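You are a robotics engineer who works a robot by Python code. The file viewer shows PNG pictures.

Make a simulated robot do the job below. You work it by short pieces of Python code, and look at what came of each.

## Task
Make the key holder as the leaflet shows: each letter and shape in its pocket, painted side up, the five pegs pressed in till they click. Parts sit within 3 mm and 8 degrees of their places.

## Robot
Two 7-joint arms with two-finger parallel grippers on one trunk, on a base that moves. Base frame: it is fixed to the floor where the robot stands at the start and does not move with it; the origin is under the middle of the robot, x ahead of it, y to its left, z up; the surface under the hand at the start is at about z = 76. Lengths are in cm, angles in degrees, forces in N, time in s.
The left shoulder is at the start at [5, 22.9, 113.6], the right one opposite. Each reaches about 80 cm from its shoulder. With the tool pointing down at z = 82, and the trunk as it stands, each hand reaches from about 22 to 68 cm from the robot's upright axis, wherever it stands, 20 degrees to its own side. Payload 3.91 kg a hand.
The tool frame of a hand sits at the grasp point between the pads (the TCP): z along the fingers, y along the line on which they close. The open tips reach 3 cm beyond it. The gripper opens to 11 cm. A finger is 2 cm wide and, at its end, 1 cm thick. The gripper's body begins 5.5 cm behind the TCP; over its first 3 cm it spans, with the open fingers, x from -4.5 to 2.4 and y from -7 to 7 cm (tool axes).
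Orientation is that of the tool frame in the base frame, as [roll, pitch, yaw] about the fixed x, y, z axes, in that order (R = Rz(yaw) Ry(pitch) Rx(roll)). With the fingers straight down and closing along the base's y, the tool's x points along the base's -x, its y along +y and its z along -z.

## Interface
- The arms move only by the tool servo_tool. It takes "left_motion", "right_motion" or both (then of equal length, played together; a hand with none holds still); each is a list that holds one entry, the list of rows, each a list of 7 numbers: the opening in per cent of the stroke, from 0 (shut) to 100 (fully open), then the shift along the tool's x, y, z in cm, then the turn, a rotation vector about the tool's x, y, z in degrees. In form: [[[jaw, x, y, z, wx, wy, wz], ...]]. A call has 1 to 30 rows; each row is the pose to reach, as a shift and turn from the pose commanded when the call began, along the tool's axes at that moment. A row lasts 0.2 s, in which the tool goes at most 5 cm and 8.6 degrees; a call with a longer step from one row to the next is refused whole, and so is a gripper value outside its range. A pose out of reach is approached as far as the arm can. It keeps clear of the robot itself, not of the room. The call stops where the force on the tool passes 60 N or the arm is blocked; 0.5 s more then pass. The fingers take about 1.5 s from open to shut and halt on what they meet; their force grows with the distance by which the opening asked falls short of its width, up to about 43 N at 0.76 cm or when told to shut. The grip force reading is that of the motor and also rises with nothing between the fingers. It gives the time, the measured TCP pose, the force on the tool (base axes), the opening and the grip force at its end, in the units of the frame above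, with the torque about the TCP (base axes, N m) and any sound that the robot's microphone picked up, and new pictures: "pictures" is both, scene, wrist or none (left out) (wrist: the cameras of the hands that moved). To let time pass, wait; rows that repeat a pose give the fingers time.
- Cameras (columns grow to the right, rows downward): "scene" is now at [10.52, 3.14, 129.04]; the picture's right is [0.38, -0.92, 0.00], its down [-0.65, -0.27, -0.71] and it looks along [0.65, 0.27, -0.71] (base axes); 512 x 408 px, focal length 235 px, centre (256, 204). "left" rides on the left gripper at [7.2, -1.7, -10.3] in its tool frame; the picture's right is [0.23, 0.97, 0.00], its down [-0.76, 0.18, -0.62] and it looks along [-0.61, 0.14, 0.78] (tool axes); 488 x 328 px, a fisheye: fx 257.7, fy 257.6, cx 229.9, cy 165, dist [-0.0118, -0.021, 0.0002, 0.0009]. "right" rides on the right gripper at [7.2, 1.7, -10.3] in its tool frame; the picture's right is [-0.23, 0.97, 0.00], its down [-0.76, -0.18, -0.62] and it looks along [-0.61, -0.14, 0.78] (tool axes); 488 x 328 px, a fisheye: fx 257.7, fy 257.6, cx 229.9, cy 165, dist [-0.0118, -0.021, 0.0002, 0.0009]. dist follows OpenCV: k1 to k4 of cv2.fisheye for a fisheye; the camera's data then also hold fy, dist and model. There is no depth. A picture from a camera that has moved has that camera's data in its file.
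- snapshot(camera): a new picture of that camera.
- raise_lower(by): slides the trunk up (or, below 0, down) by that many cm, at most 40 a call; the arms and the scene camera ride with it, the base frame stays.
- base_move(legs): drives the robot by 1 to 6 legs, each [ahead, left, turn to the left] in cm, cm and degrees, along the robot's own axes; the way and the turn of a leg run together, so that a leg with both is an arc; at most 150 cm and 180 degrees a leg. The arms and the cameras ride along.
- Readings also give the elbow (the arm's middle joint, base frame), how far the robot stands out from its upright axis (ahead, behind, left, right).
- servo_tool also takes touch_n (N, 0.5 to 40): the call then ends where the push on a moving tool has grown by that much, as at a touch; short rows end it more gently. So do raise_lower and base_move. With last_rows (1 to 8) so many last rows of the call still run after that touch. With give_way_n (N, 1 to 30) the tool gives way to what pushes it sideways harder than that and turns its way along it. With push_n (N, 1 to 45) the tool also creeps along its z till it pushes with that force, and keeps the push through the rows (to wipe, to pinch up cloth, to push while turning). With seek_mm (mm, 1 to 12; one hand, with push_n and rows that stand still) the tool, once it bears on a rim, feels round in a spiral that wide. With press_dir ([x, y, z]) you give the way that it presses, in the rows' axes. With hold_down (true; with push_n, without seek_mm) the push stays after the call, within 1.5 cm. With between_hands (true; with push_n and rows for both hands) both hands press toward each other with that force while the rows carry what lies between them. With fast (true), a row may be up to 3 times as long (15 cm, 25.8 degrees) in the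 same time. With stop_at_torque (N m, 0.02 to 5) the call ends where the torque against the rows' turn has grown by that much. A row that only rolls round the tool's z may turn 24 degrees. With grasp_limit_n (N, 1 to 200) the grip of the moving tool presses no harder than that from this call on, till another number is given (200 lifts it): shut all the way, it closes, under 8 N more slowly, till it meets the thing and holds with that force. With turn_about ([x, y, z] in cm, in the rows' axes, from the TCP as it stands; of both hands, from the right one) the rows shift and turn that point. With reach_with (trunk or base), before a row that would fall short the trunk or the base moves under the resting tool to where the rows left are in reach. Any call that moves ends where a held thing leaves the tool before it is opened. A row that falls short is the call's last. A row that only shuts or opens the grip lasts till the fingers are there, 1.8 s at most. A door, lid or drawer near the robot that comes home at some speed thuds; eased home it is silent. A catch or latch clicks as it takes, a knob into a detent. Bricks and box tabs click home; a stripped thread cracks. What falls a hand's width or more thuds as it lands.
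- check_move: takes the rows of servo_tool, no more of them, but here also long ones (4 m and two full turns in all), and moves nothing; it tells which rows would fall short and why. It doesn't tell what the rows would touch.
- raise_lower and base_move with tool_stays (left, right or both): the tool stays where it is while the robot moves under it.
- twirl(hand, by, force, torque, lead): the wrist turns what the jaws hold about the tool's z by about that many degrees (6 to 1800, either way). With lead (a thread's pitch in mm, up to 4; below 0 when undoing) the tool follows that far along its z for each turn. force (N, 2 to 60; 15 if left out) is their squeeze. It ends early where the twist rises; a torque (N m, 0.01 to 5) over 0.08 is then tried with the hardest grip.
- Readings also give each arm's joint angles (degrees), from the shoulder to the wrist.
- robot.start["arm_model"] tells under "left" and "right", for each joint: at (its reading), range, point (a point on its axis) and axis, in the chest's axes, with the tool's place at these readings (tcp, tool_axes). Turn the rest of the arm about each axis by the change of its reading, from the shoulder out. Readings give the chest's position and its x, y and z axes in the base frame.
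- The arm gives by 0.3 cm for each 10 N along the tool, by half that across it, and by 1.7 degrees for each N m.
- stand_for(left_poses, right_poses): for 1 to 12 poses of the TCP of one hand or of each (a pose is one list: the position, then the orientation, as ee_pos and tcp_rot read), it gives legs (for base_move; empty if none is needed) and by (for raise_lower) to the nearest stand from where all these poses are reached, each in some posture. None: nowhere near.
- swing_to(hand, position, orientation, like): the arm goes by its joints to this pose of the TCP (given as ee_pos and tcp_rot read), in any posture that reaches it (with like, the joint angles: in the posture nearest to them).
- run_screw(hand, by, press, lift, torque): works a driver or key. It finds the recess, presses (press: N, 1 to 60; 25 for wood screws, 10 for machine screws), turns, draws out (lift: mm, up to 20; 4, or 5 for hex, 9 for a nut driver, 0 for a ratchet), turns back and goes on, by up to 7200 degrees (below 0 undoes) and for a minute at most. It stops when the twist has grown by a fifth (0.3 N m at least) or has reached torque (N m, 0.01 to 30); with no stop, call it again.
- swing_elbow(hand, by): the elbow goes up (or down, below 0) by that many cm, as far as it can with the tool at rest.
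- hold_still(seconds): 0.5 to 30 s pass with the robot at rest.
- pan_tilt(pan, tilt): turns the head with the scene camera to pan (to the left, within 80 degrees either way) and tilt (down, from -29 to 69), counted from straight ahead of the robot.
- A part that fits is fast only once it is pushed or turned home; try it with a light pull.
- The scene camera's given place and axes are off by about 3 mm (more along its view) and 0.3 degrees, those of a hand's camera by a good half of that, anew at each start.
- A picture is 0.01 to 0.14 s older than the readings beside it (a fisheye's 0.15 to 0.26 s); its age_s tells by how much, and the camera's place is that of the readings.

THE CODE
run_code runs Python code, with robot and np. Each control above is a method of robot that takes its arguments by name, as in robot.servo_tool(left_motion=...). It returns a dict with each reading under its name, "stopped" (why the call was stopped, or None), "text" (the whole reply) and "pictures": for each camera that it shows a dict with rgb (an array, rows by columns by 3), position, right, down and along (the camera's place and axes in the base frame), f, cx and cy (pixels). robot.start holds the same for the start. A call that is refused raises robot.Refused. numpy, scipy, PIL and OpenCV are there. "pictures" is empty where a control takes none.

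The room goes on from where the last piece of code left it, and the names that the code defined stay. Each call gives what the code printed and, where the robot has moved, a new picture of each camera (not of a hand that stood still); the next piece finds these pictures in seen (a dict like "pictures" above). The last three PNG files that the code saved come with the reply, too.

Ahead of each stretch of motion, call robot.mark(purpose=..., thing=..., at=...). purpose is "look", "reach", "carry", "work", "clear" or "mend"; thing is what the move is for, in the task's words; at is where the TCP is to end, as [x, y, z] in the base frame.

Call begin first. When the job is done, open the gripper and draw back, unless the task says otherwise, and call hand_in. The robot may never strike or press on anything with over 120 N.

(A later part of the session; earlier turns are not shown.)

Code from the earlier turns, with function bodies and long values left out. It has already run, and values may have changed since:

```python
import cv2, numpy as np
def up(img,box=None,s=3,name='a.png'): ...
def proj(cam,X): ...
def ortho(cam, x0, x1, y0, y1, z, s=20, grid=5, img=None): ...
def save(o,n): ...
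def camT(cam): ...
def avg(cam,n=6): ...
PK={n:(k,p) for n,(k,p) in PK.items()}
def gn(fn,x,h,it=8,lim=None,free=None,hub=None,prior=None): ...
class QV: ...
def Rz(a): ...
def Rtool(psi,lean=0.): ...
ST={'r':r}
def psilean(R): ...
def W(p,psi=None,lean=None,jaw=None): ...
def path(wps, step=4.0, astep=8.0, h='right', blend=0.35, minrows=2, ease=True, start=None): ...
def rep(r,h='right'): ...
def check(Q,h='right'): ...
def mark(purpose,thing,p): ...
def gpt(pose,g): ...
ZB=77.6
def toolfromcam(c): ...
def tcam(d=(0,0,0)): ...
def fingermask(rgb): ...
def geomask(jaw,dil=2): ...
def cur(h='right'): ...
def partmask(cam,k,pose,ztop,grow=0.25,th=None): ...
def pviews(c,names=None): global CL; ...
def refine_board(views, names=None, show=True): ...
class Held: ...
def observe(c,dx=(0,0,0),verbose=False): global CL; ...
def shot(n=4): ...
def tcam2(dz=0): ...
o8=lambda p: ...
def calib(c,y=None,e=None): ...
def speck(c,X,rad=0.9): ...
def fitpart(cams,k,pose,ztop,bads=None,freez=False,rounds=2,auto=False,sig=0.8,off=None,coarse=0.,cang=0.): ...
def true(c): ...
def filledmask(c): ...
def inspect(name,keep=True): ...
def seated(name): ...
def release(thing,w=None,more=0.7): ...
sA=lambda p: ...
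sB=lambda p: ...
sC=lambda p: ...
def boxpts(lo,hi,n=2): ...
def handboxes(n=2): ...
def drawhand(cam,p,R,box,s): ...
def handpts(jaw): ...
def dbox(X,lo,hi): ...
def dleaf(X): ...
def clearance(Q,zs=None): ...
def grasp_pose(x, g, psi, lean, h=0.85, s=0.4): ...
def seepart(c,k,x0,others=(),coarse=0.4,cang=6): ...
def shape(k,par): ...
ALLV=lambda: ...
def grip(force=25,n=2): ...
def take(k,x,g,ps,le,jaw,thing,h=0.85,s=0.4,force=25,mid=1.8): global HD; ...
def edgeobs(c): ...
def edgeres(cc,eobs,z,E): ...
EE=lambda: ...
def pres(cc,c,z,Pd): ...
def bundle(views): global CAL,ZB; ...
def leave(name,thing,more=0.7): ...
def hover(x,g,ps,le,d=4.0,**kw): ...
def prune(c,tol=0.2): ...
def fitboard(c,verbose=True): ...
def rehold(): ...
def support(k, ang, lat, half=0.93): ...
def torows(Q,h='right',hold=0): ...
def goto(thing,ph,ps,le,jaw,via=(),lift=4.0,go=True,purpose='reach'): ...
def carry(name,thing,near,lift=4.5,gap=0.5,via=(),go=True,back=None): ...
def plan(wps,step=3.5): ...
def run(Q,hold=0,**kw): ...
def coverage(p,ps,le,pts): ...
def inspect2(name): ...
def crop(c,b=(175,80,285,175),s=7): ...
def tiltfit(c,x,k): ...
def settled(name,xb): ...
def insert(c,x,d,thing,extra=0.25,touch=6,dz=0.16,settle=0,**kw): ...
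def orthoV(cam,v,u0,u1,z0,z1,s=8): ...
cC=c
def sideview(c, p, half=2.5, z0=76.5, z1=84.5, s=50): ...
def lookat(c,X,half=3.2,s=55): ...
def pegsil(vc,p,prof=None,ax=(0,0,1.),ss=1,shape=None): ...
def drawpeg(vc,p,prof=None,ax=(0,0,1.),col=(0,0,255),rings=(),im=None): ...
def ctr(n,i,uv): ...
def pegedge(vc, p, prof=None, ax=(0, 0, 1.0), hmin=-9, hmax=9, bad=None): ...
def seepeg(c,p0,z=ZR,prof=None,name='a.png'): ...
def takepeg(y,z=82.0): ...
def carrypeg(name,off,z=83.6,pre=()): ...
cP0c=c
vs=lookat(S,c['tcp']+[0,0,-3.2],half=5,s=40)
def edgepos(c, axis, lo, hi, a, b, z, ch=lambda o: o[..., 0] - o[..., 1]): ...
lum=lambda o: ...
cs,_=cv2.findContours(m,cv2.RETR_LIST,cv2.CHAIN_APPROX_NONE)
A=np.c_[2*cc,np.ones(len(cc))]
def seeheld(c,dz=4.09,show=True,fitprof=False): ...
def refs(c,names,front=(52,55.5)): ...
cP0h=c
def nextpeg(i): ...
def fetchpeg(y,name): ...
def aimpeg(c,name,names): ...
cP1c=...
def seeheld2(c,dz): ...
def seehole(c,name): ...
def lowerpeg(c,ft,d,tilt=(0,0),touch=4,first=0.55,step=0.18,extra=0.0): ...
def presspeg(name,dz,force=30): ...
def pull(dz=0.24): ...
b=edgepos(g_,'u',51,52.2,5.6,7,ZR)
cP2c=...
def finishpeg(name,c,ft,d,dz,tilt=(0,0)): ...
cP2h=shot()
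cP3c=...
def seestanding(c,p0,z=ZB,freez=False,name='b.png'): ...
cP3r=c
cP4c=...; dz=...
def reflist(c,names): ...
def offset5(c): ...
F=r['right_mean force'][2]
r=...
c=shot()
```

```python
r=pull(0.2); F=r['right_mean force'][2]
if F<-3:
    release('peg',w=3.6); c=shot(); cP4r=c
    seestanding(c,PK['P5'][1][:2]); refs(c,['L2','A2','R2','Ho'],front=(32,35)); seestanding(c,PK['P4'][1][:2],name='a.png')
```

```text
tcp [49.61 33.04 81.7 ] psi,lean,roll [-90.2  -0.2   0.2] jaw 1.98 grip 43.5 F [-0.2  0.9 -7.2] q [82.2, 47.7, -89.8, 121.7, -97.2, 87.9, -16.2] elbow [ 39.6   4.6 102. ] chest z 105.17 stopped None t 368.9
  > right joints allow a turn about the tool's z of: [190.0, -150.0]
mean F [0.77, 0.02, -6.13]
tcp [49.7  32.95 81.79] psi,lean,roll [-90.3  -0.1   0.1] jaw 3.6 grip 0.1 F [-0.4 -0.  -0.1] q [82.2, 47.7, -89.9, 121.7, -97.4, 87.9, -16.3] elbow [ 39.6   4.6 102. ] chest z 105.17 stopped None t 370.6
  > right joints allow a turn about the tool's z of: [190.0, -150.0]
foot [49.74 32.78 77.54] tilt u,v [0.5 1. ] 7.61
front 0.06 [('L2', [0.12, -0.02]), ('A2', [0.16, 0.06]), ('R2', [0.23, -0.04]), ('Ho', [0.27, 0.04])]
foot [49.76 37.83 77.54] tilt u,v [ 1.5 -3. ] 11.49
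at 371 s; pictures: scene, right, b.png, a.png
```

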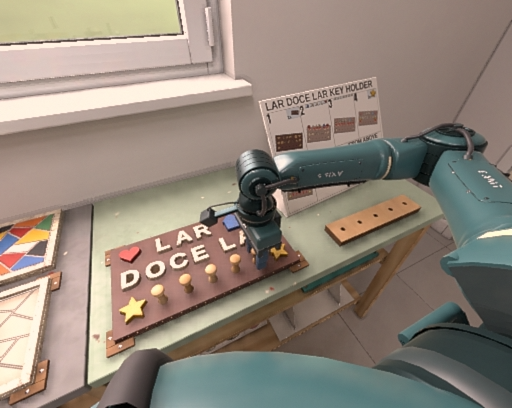

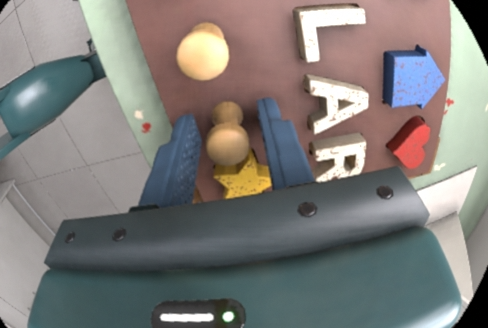

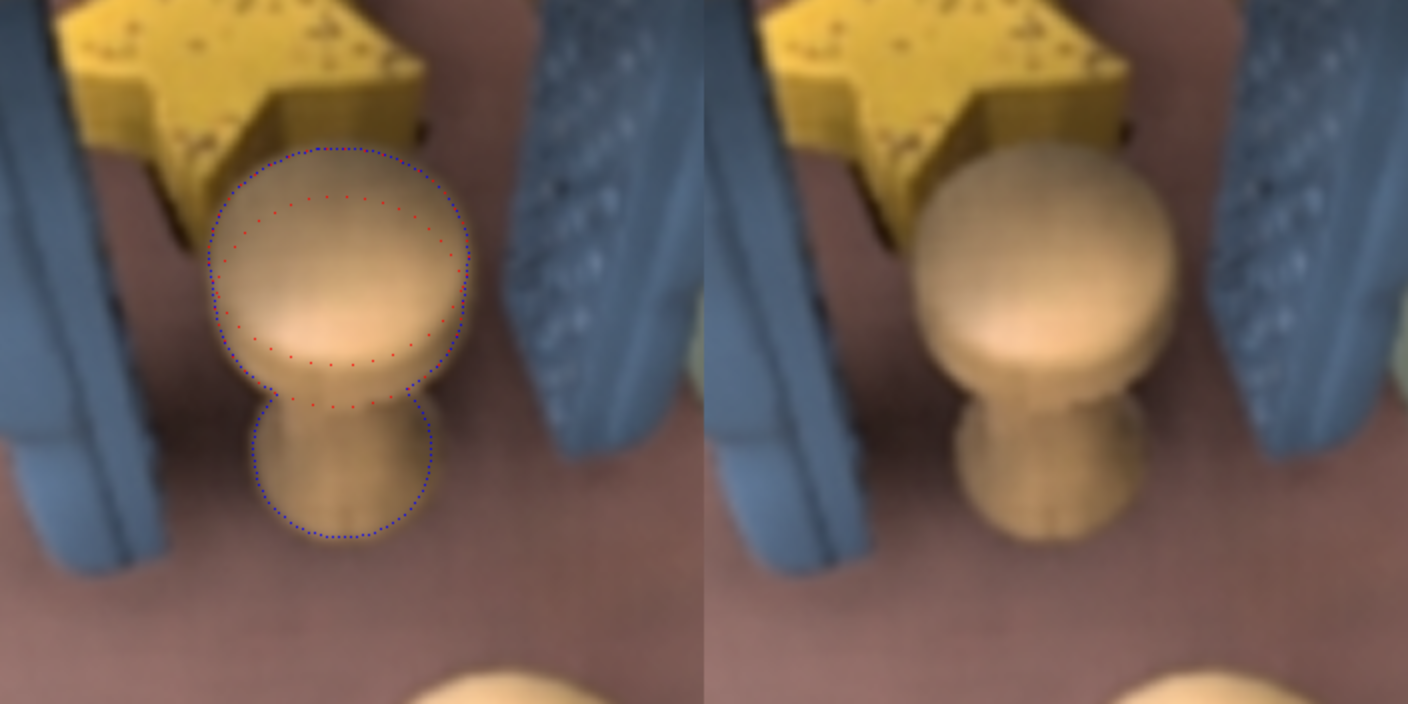

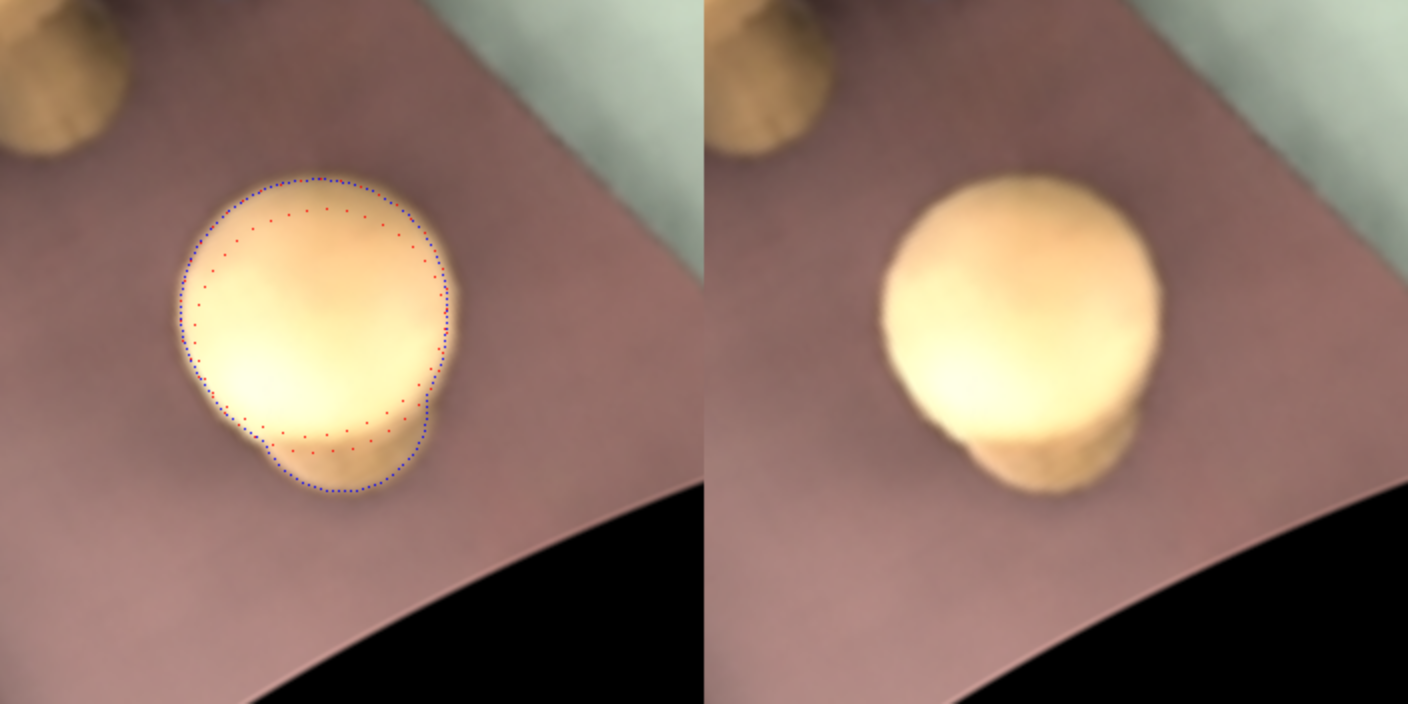

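```python
FV={'P0c':cP0c,'P0h':cP0h,'P1c':cP1c,'P2c':cP2c,'P2h':cP2h,'P3c':cP3c,'P3r':cP3r,'P4c':cP4c,'P4r':cP4r,'S2':cs,'C':cC}
flat=[n for n in PK if n[0]!='P']; obs=[]
for vn,v in FV.items():
    gm=geomask(v['jaw'],2)
    for n in flat:
        k,p=PK[n]
        if vn=='C' and n in('C','D','S1','S2'): continue
        t=np.linspace(0,2*np.pi,16,endpoint=False); ring=np.c_[p[0]+2.0*np.cos(t),p[1]+1.7*np.sin(t),np.full(16,ZB+1)]; uv=np.round(proj(v,ring)).astype(int)
        ins=(uv[:,0]>=0)&(uv[:,0]<488)&(uv[:,1]>=0)&(uv[:,1]<328); vis=ins.copy(); vis[ins]=~gm[uv[ins,1],uv[ins,0]]
        if vis.mean()<0.8 or np.linalg.norm(p[:2]-v['position'][:2])>24: continue
        try: xx,e=fitpart([v],k,p,ZB+1.0,[gm])
        except Exception: continue
        d=xx[:3]-p
        if np.abs(d[:2]).max()<0.6: obs.append((vn,n,d,(p[:2]-v['position'][:2])/(v['position'][2]-ZB-1)))
vs=list(FV); A=[];b=[]; nP=len(flat)*3
for vn,n,d,s in obs:
    i=flat.index(n)*3; j=nP+vs.index(vn)*6; hgt=FV[vn]['position'][2]-ZB-1
    for a in (0,1):
        row=np.zeros(nP+len(vs)*6); row[i+a]=1; row[i+2]=s[a]; row[j+a]=1; row[j+2]=s[a]; row[j+3]=np.radians(1)*hgt*(-s[1] if a==0 else s[0])
        row[j+4]=np.radians(1)*hgt*((1+s[0]**2) if a==0 else s[0]*s[1]); row[j+5]=np.radians(1)*hgt*((1+s[1]**2) if a==1 else s[0]*s[1])
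        A.append(row/0.025); b.append(d[a]/0.025)
pri=np.r_[np.tile([1/.15,1/.15,1/.4],len(flat)),np.tile([1/.12,1/.12,1/.1,1/.2,1/.2,1/.2],len(vs))]
A=np.vstack(A+[np.diag(pri)]); b=np.r_[b,np.zeros(len(pri))]; sol=np.linalg.lstsq(A,b,rcond=None)[0]; sd=np.sqrt(np.diag(np.linalg.inv(A.T@A)))
print('rms',(A@sol-b)[:2*len(obs)].std().round(2))
for i,n in enumerate(flat):
    o=[q for q in obs if q[1]==n]; print(n,len(o),'du,dv',sol[3*i:3*i+2].round(2),'proud',round(1+sol[3*i+2],2),'+-',sd[3*i+2].round(2),'turn',np.round(np.mean([q[2][2] for q in o]),1) if o else None)
```

```text
Traceback (most recent call last):
  File "code144", line 4, in <module>
    gm=geomask(v['jaw'],2)
               ~^^^^^^^
TypeError: tuple indices must be integers or slices, not str
at 371 s; pictures: none, as the robot has not moved
```

```python
FV={k:v for k,v in FV.items() if isinstance(v,dict)}
def survey(FV,maxd=24):
    flat=[n for n in PK if n[0]!='P']; obs=[]
    for vn,v in FV.items():
        gm=geomask(v['jaw'],2)
        for n in flat:
            k,p=PK[n]
            if n not in v['filled']: continue
            t=np.linspace(0,2*np.pi,16,endpoint=False); ring=np.c_[p[0]+2.0*np.cos(t),p[1]+1.7*np.sin(t),np.full(16,ZB+1)]; uv=np.round(proj(v,ring)).astype(int)
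            ins=(uv[:,0]>=0)&(uv[:,0]<488)&(uv[:,1]>=0)&(uv[:,1]<328); vis=ins.copy(); vis[ins]=~gm[uv[ins,1],uv[ins,0]]
            if vis.mean()<0.8 or np.linalg.norm(p[:2]-v['position'][:2])>maxd: continue
            try: xx,e=fitpart([v],k,p,ZB+1.0,[gm])
            except Exception: continue
            d=xx[:3]-p
            if np.abs(d[:2]).max()<0.6: obs.append((vn,n,d,(p[:2]-v['position'][:2])/(v['position'][2]-ZB-1)))
    vs=list(FV); A=[];b=[]; nP=len(flat)*3
    for vn,n,d,s in obs:
        i=flat.index(n)*3; j=nP+vs.index(vn)*6; hgt=FV[vn]['position'][2]-ZB-1
        for a in (0,1):
            row=np.zeros(nP+len(vs)*6); row[i+a]=1; row[i+2]=s[a]; row[j+a]=1; row[j+2]=s[a]; row[j+3]=np.radians(1)*hgt*(-s[1] if a==0 else s[0])
            row[j+4]=np.radians(1)*hgt*((1+s[0]**2) if a==0 else s[0]*s[1]); row[j+5]=np.radians(1)*hgt*((1+s[1]**2) if a==1 else s[0]*s[1])
            A.append(row/0.025); b.append(d[a]/0.025)
    pri=np.r_[np.tile([1/.15,1/.15,1/.4],len(flat)),np.tile([1/.12,1/.12,1/.1,1/.2,1/.2,1/.2],len(vs))]
    A=np.vstack(A+[np.diag(pri)]); b=np.r_[b,np.zeros(len(pri))]; sol=np.linalg.lstsq(A,b,rcond=None)[0]; sd=np.sqrt(np.diag(np.linalg.inv(A.T@A)))
    print('rms',(A@sol-b)[:2*len(obs)].std().round(2))
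    for i,n in enumerate(flat):
        o=[q for q in obs if q[1]==n]; print(n,len(o),'du,dv',sol[3*i:3*i+2].round(2),'proud',round(1+sol[3*i+2],2),'+-',sd[3*i+2].round(2),'turn',np.round(np.mean([q[2][2] for q in o]),1) if o else None)
survey(FV)
```

```text
rms 0.16
H1 2 du,dv [0.02 0.06] proud 1.09 +- 0.17 turn -0.5
L1 3 du,dv [0.08 0.07] proud 1.07 +- 0.13 turn -0.9
A1 3 du,dv [ 0.04 -0.05] proud 1.07 +- 0.13 turn 0.1
R1 4 du,dv [0.07 0.05] proud 1.06 +- 0.11 turn -0.0
Ho 4 du,dv [0.14 0.08] proud 1.03 +- 0.11 turn -0.6
H2 3 du,dv [ 0.05 -0.04] proud 1.09 +- 0.08 turn -0.7
D 0 du,dv [ 0. -0.] proud 1.0 +- 0.4 turn None
O 2 du,dv [-0.01 -0.03] proud 1.1 +- 0.22 turn -0.1
C 2 du,dv [0.03 0.05] proud 1.06 +- 0.15 turn 0.0
E 3 du,dv [0.01 0.01] proud 1.07 +- 0.15 turn -0.4
L2 5 du,dv [ 0.04 -0.02] proud 1.01 +- 0.1 turn -0.1
A2 3 du,dv [0.08 0.08] proud 0.99 +- 0.13 turn -0.2
R2 2 du,dv [0.12 0.1 ] proud 1.12 +- 0.08 turn -0.7
S1 2 du,dv [ 0.1  -0.07] proud 0.97 +- 0.36 turn -0.0
S2 0 du,dv [0. 0.] proud 1.0 +- 0.4 turn None
at 371 s; pictures: none, as the robot has not moved
```

```python
p0,R0=cur(); pe=np.array([43.,14.,96.])
Q,kw=plan([W(p0+[0,0,5.5],-90,0,3.8),W(pe,-90,0,11.)],step=3.5); clearance(Q); ck=check(Q)
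if 'every row' in ck['text']:
    mark('clear','key holder',pe); run(Q,hold=2,**kw)
SF=camT(avg('scene',12)); up(SF['rgb'],box=(80,80,460,370),s=4,name='a.png')
o=ortho(SF,43,70,21,65,ZB+1.0,30,grid=0); save(o,'b.png')
```

```text
least room: wall,sill,leaflet(hand),leaflet(arm),pegs,reach [34.7 30.7 13.3 21.2 10.4 28.2]
check: every row is in reach
tcp [42.81 14.02 96.18] psi,lean,roll [-89.8   0.1  -0.3] jaw 11.0 grip 0.0 F [0.7 1.  0.3] q [94.6, 86.6, -72.4, 128.7, -75.8, 106.8, -46.5] elbow [ 20.8  -4.3 106.2] chest z 105.17 stopped None t 373.1
  > right joints allow a turn about the tool's z of: [210.0, -120.0]
at 373 s; pictures: scene, right, a.png, b.png
```

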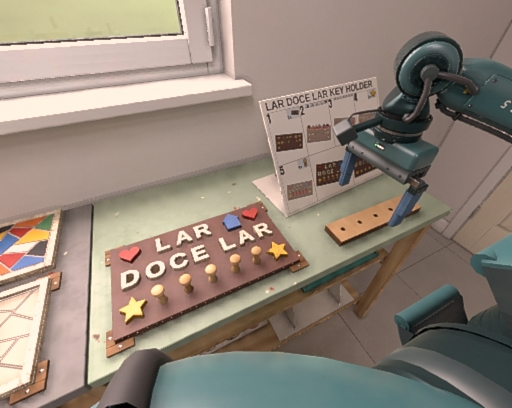

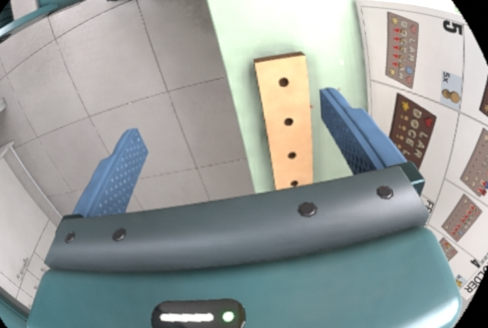

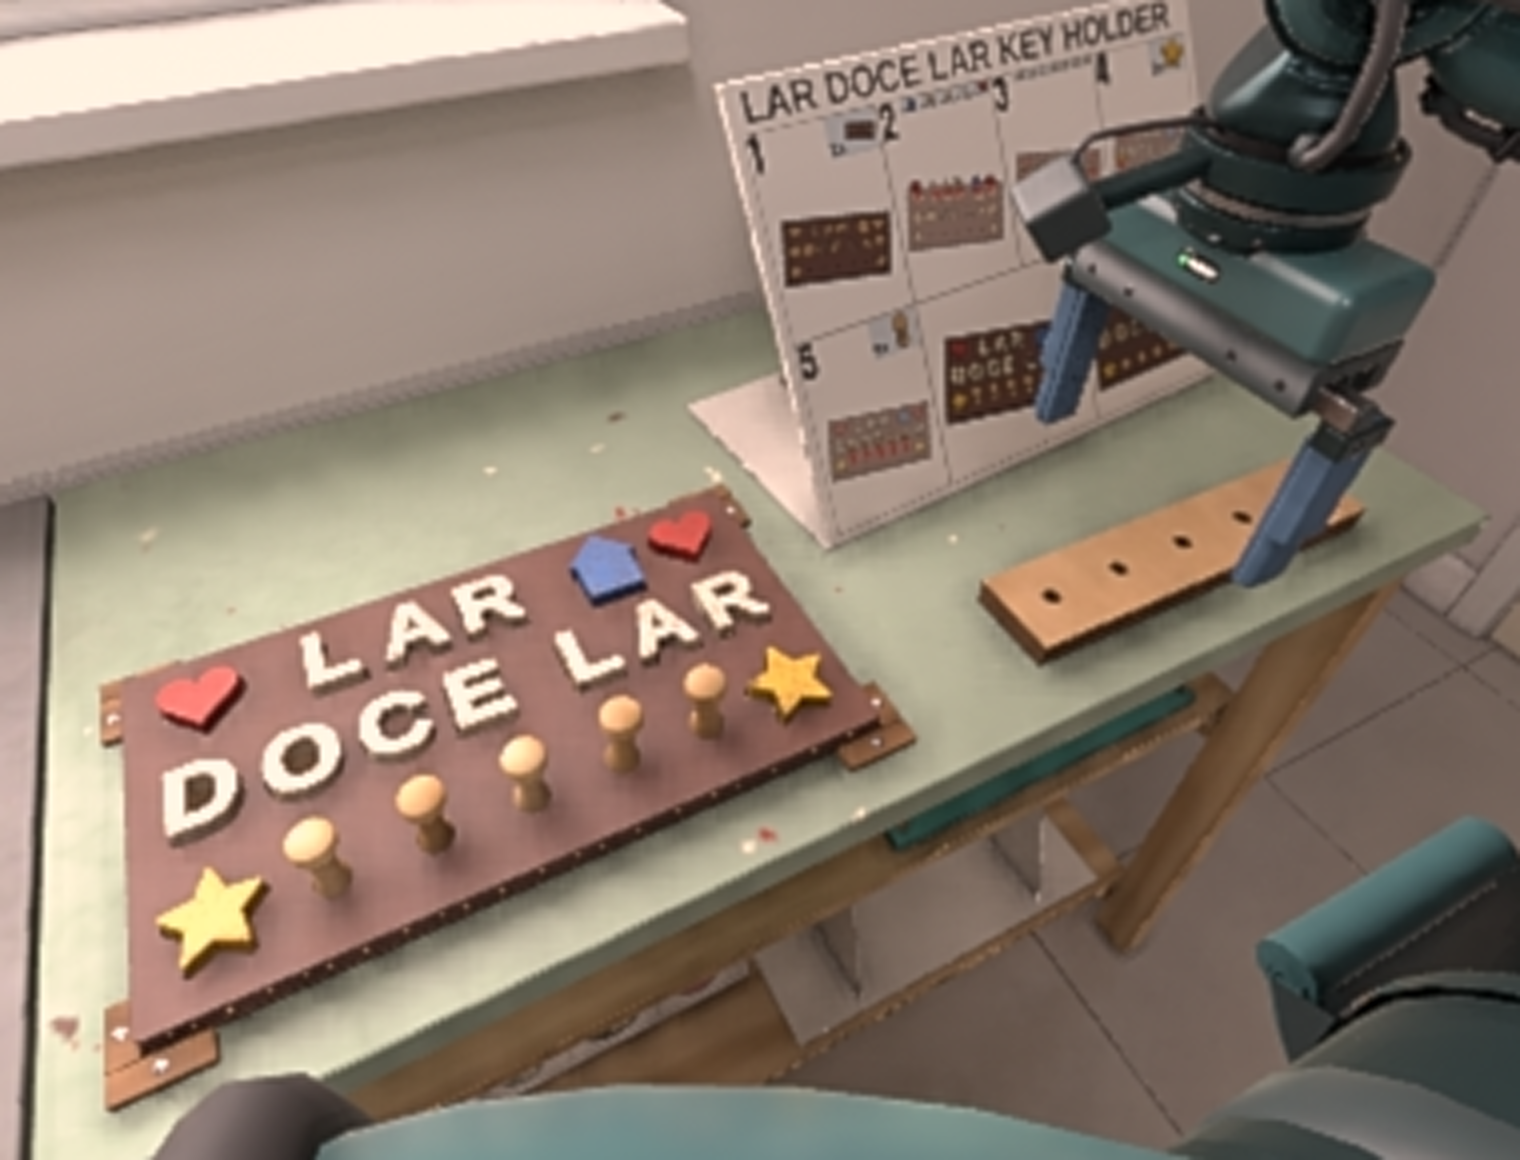

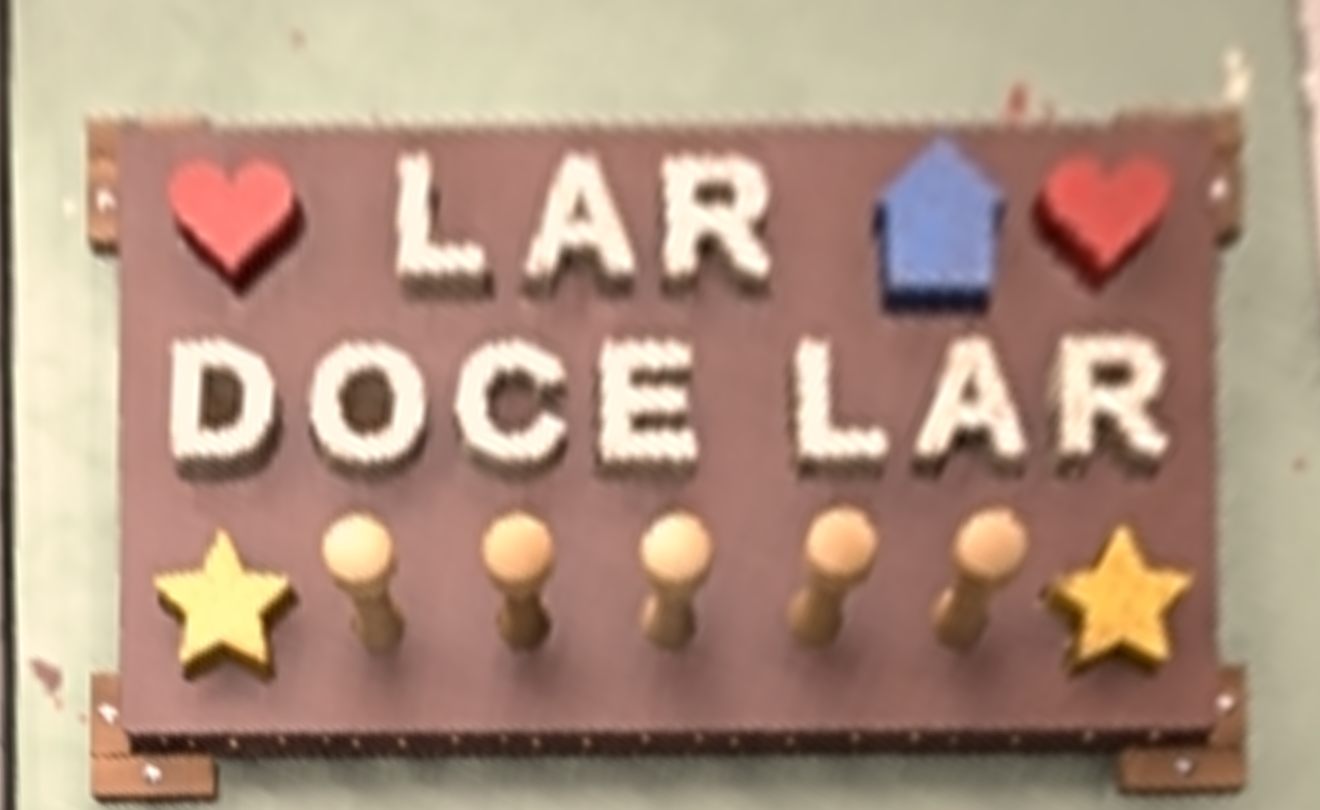

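Request:
hand_in()

```text
Handed in.
```

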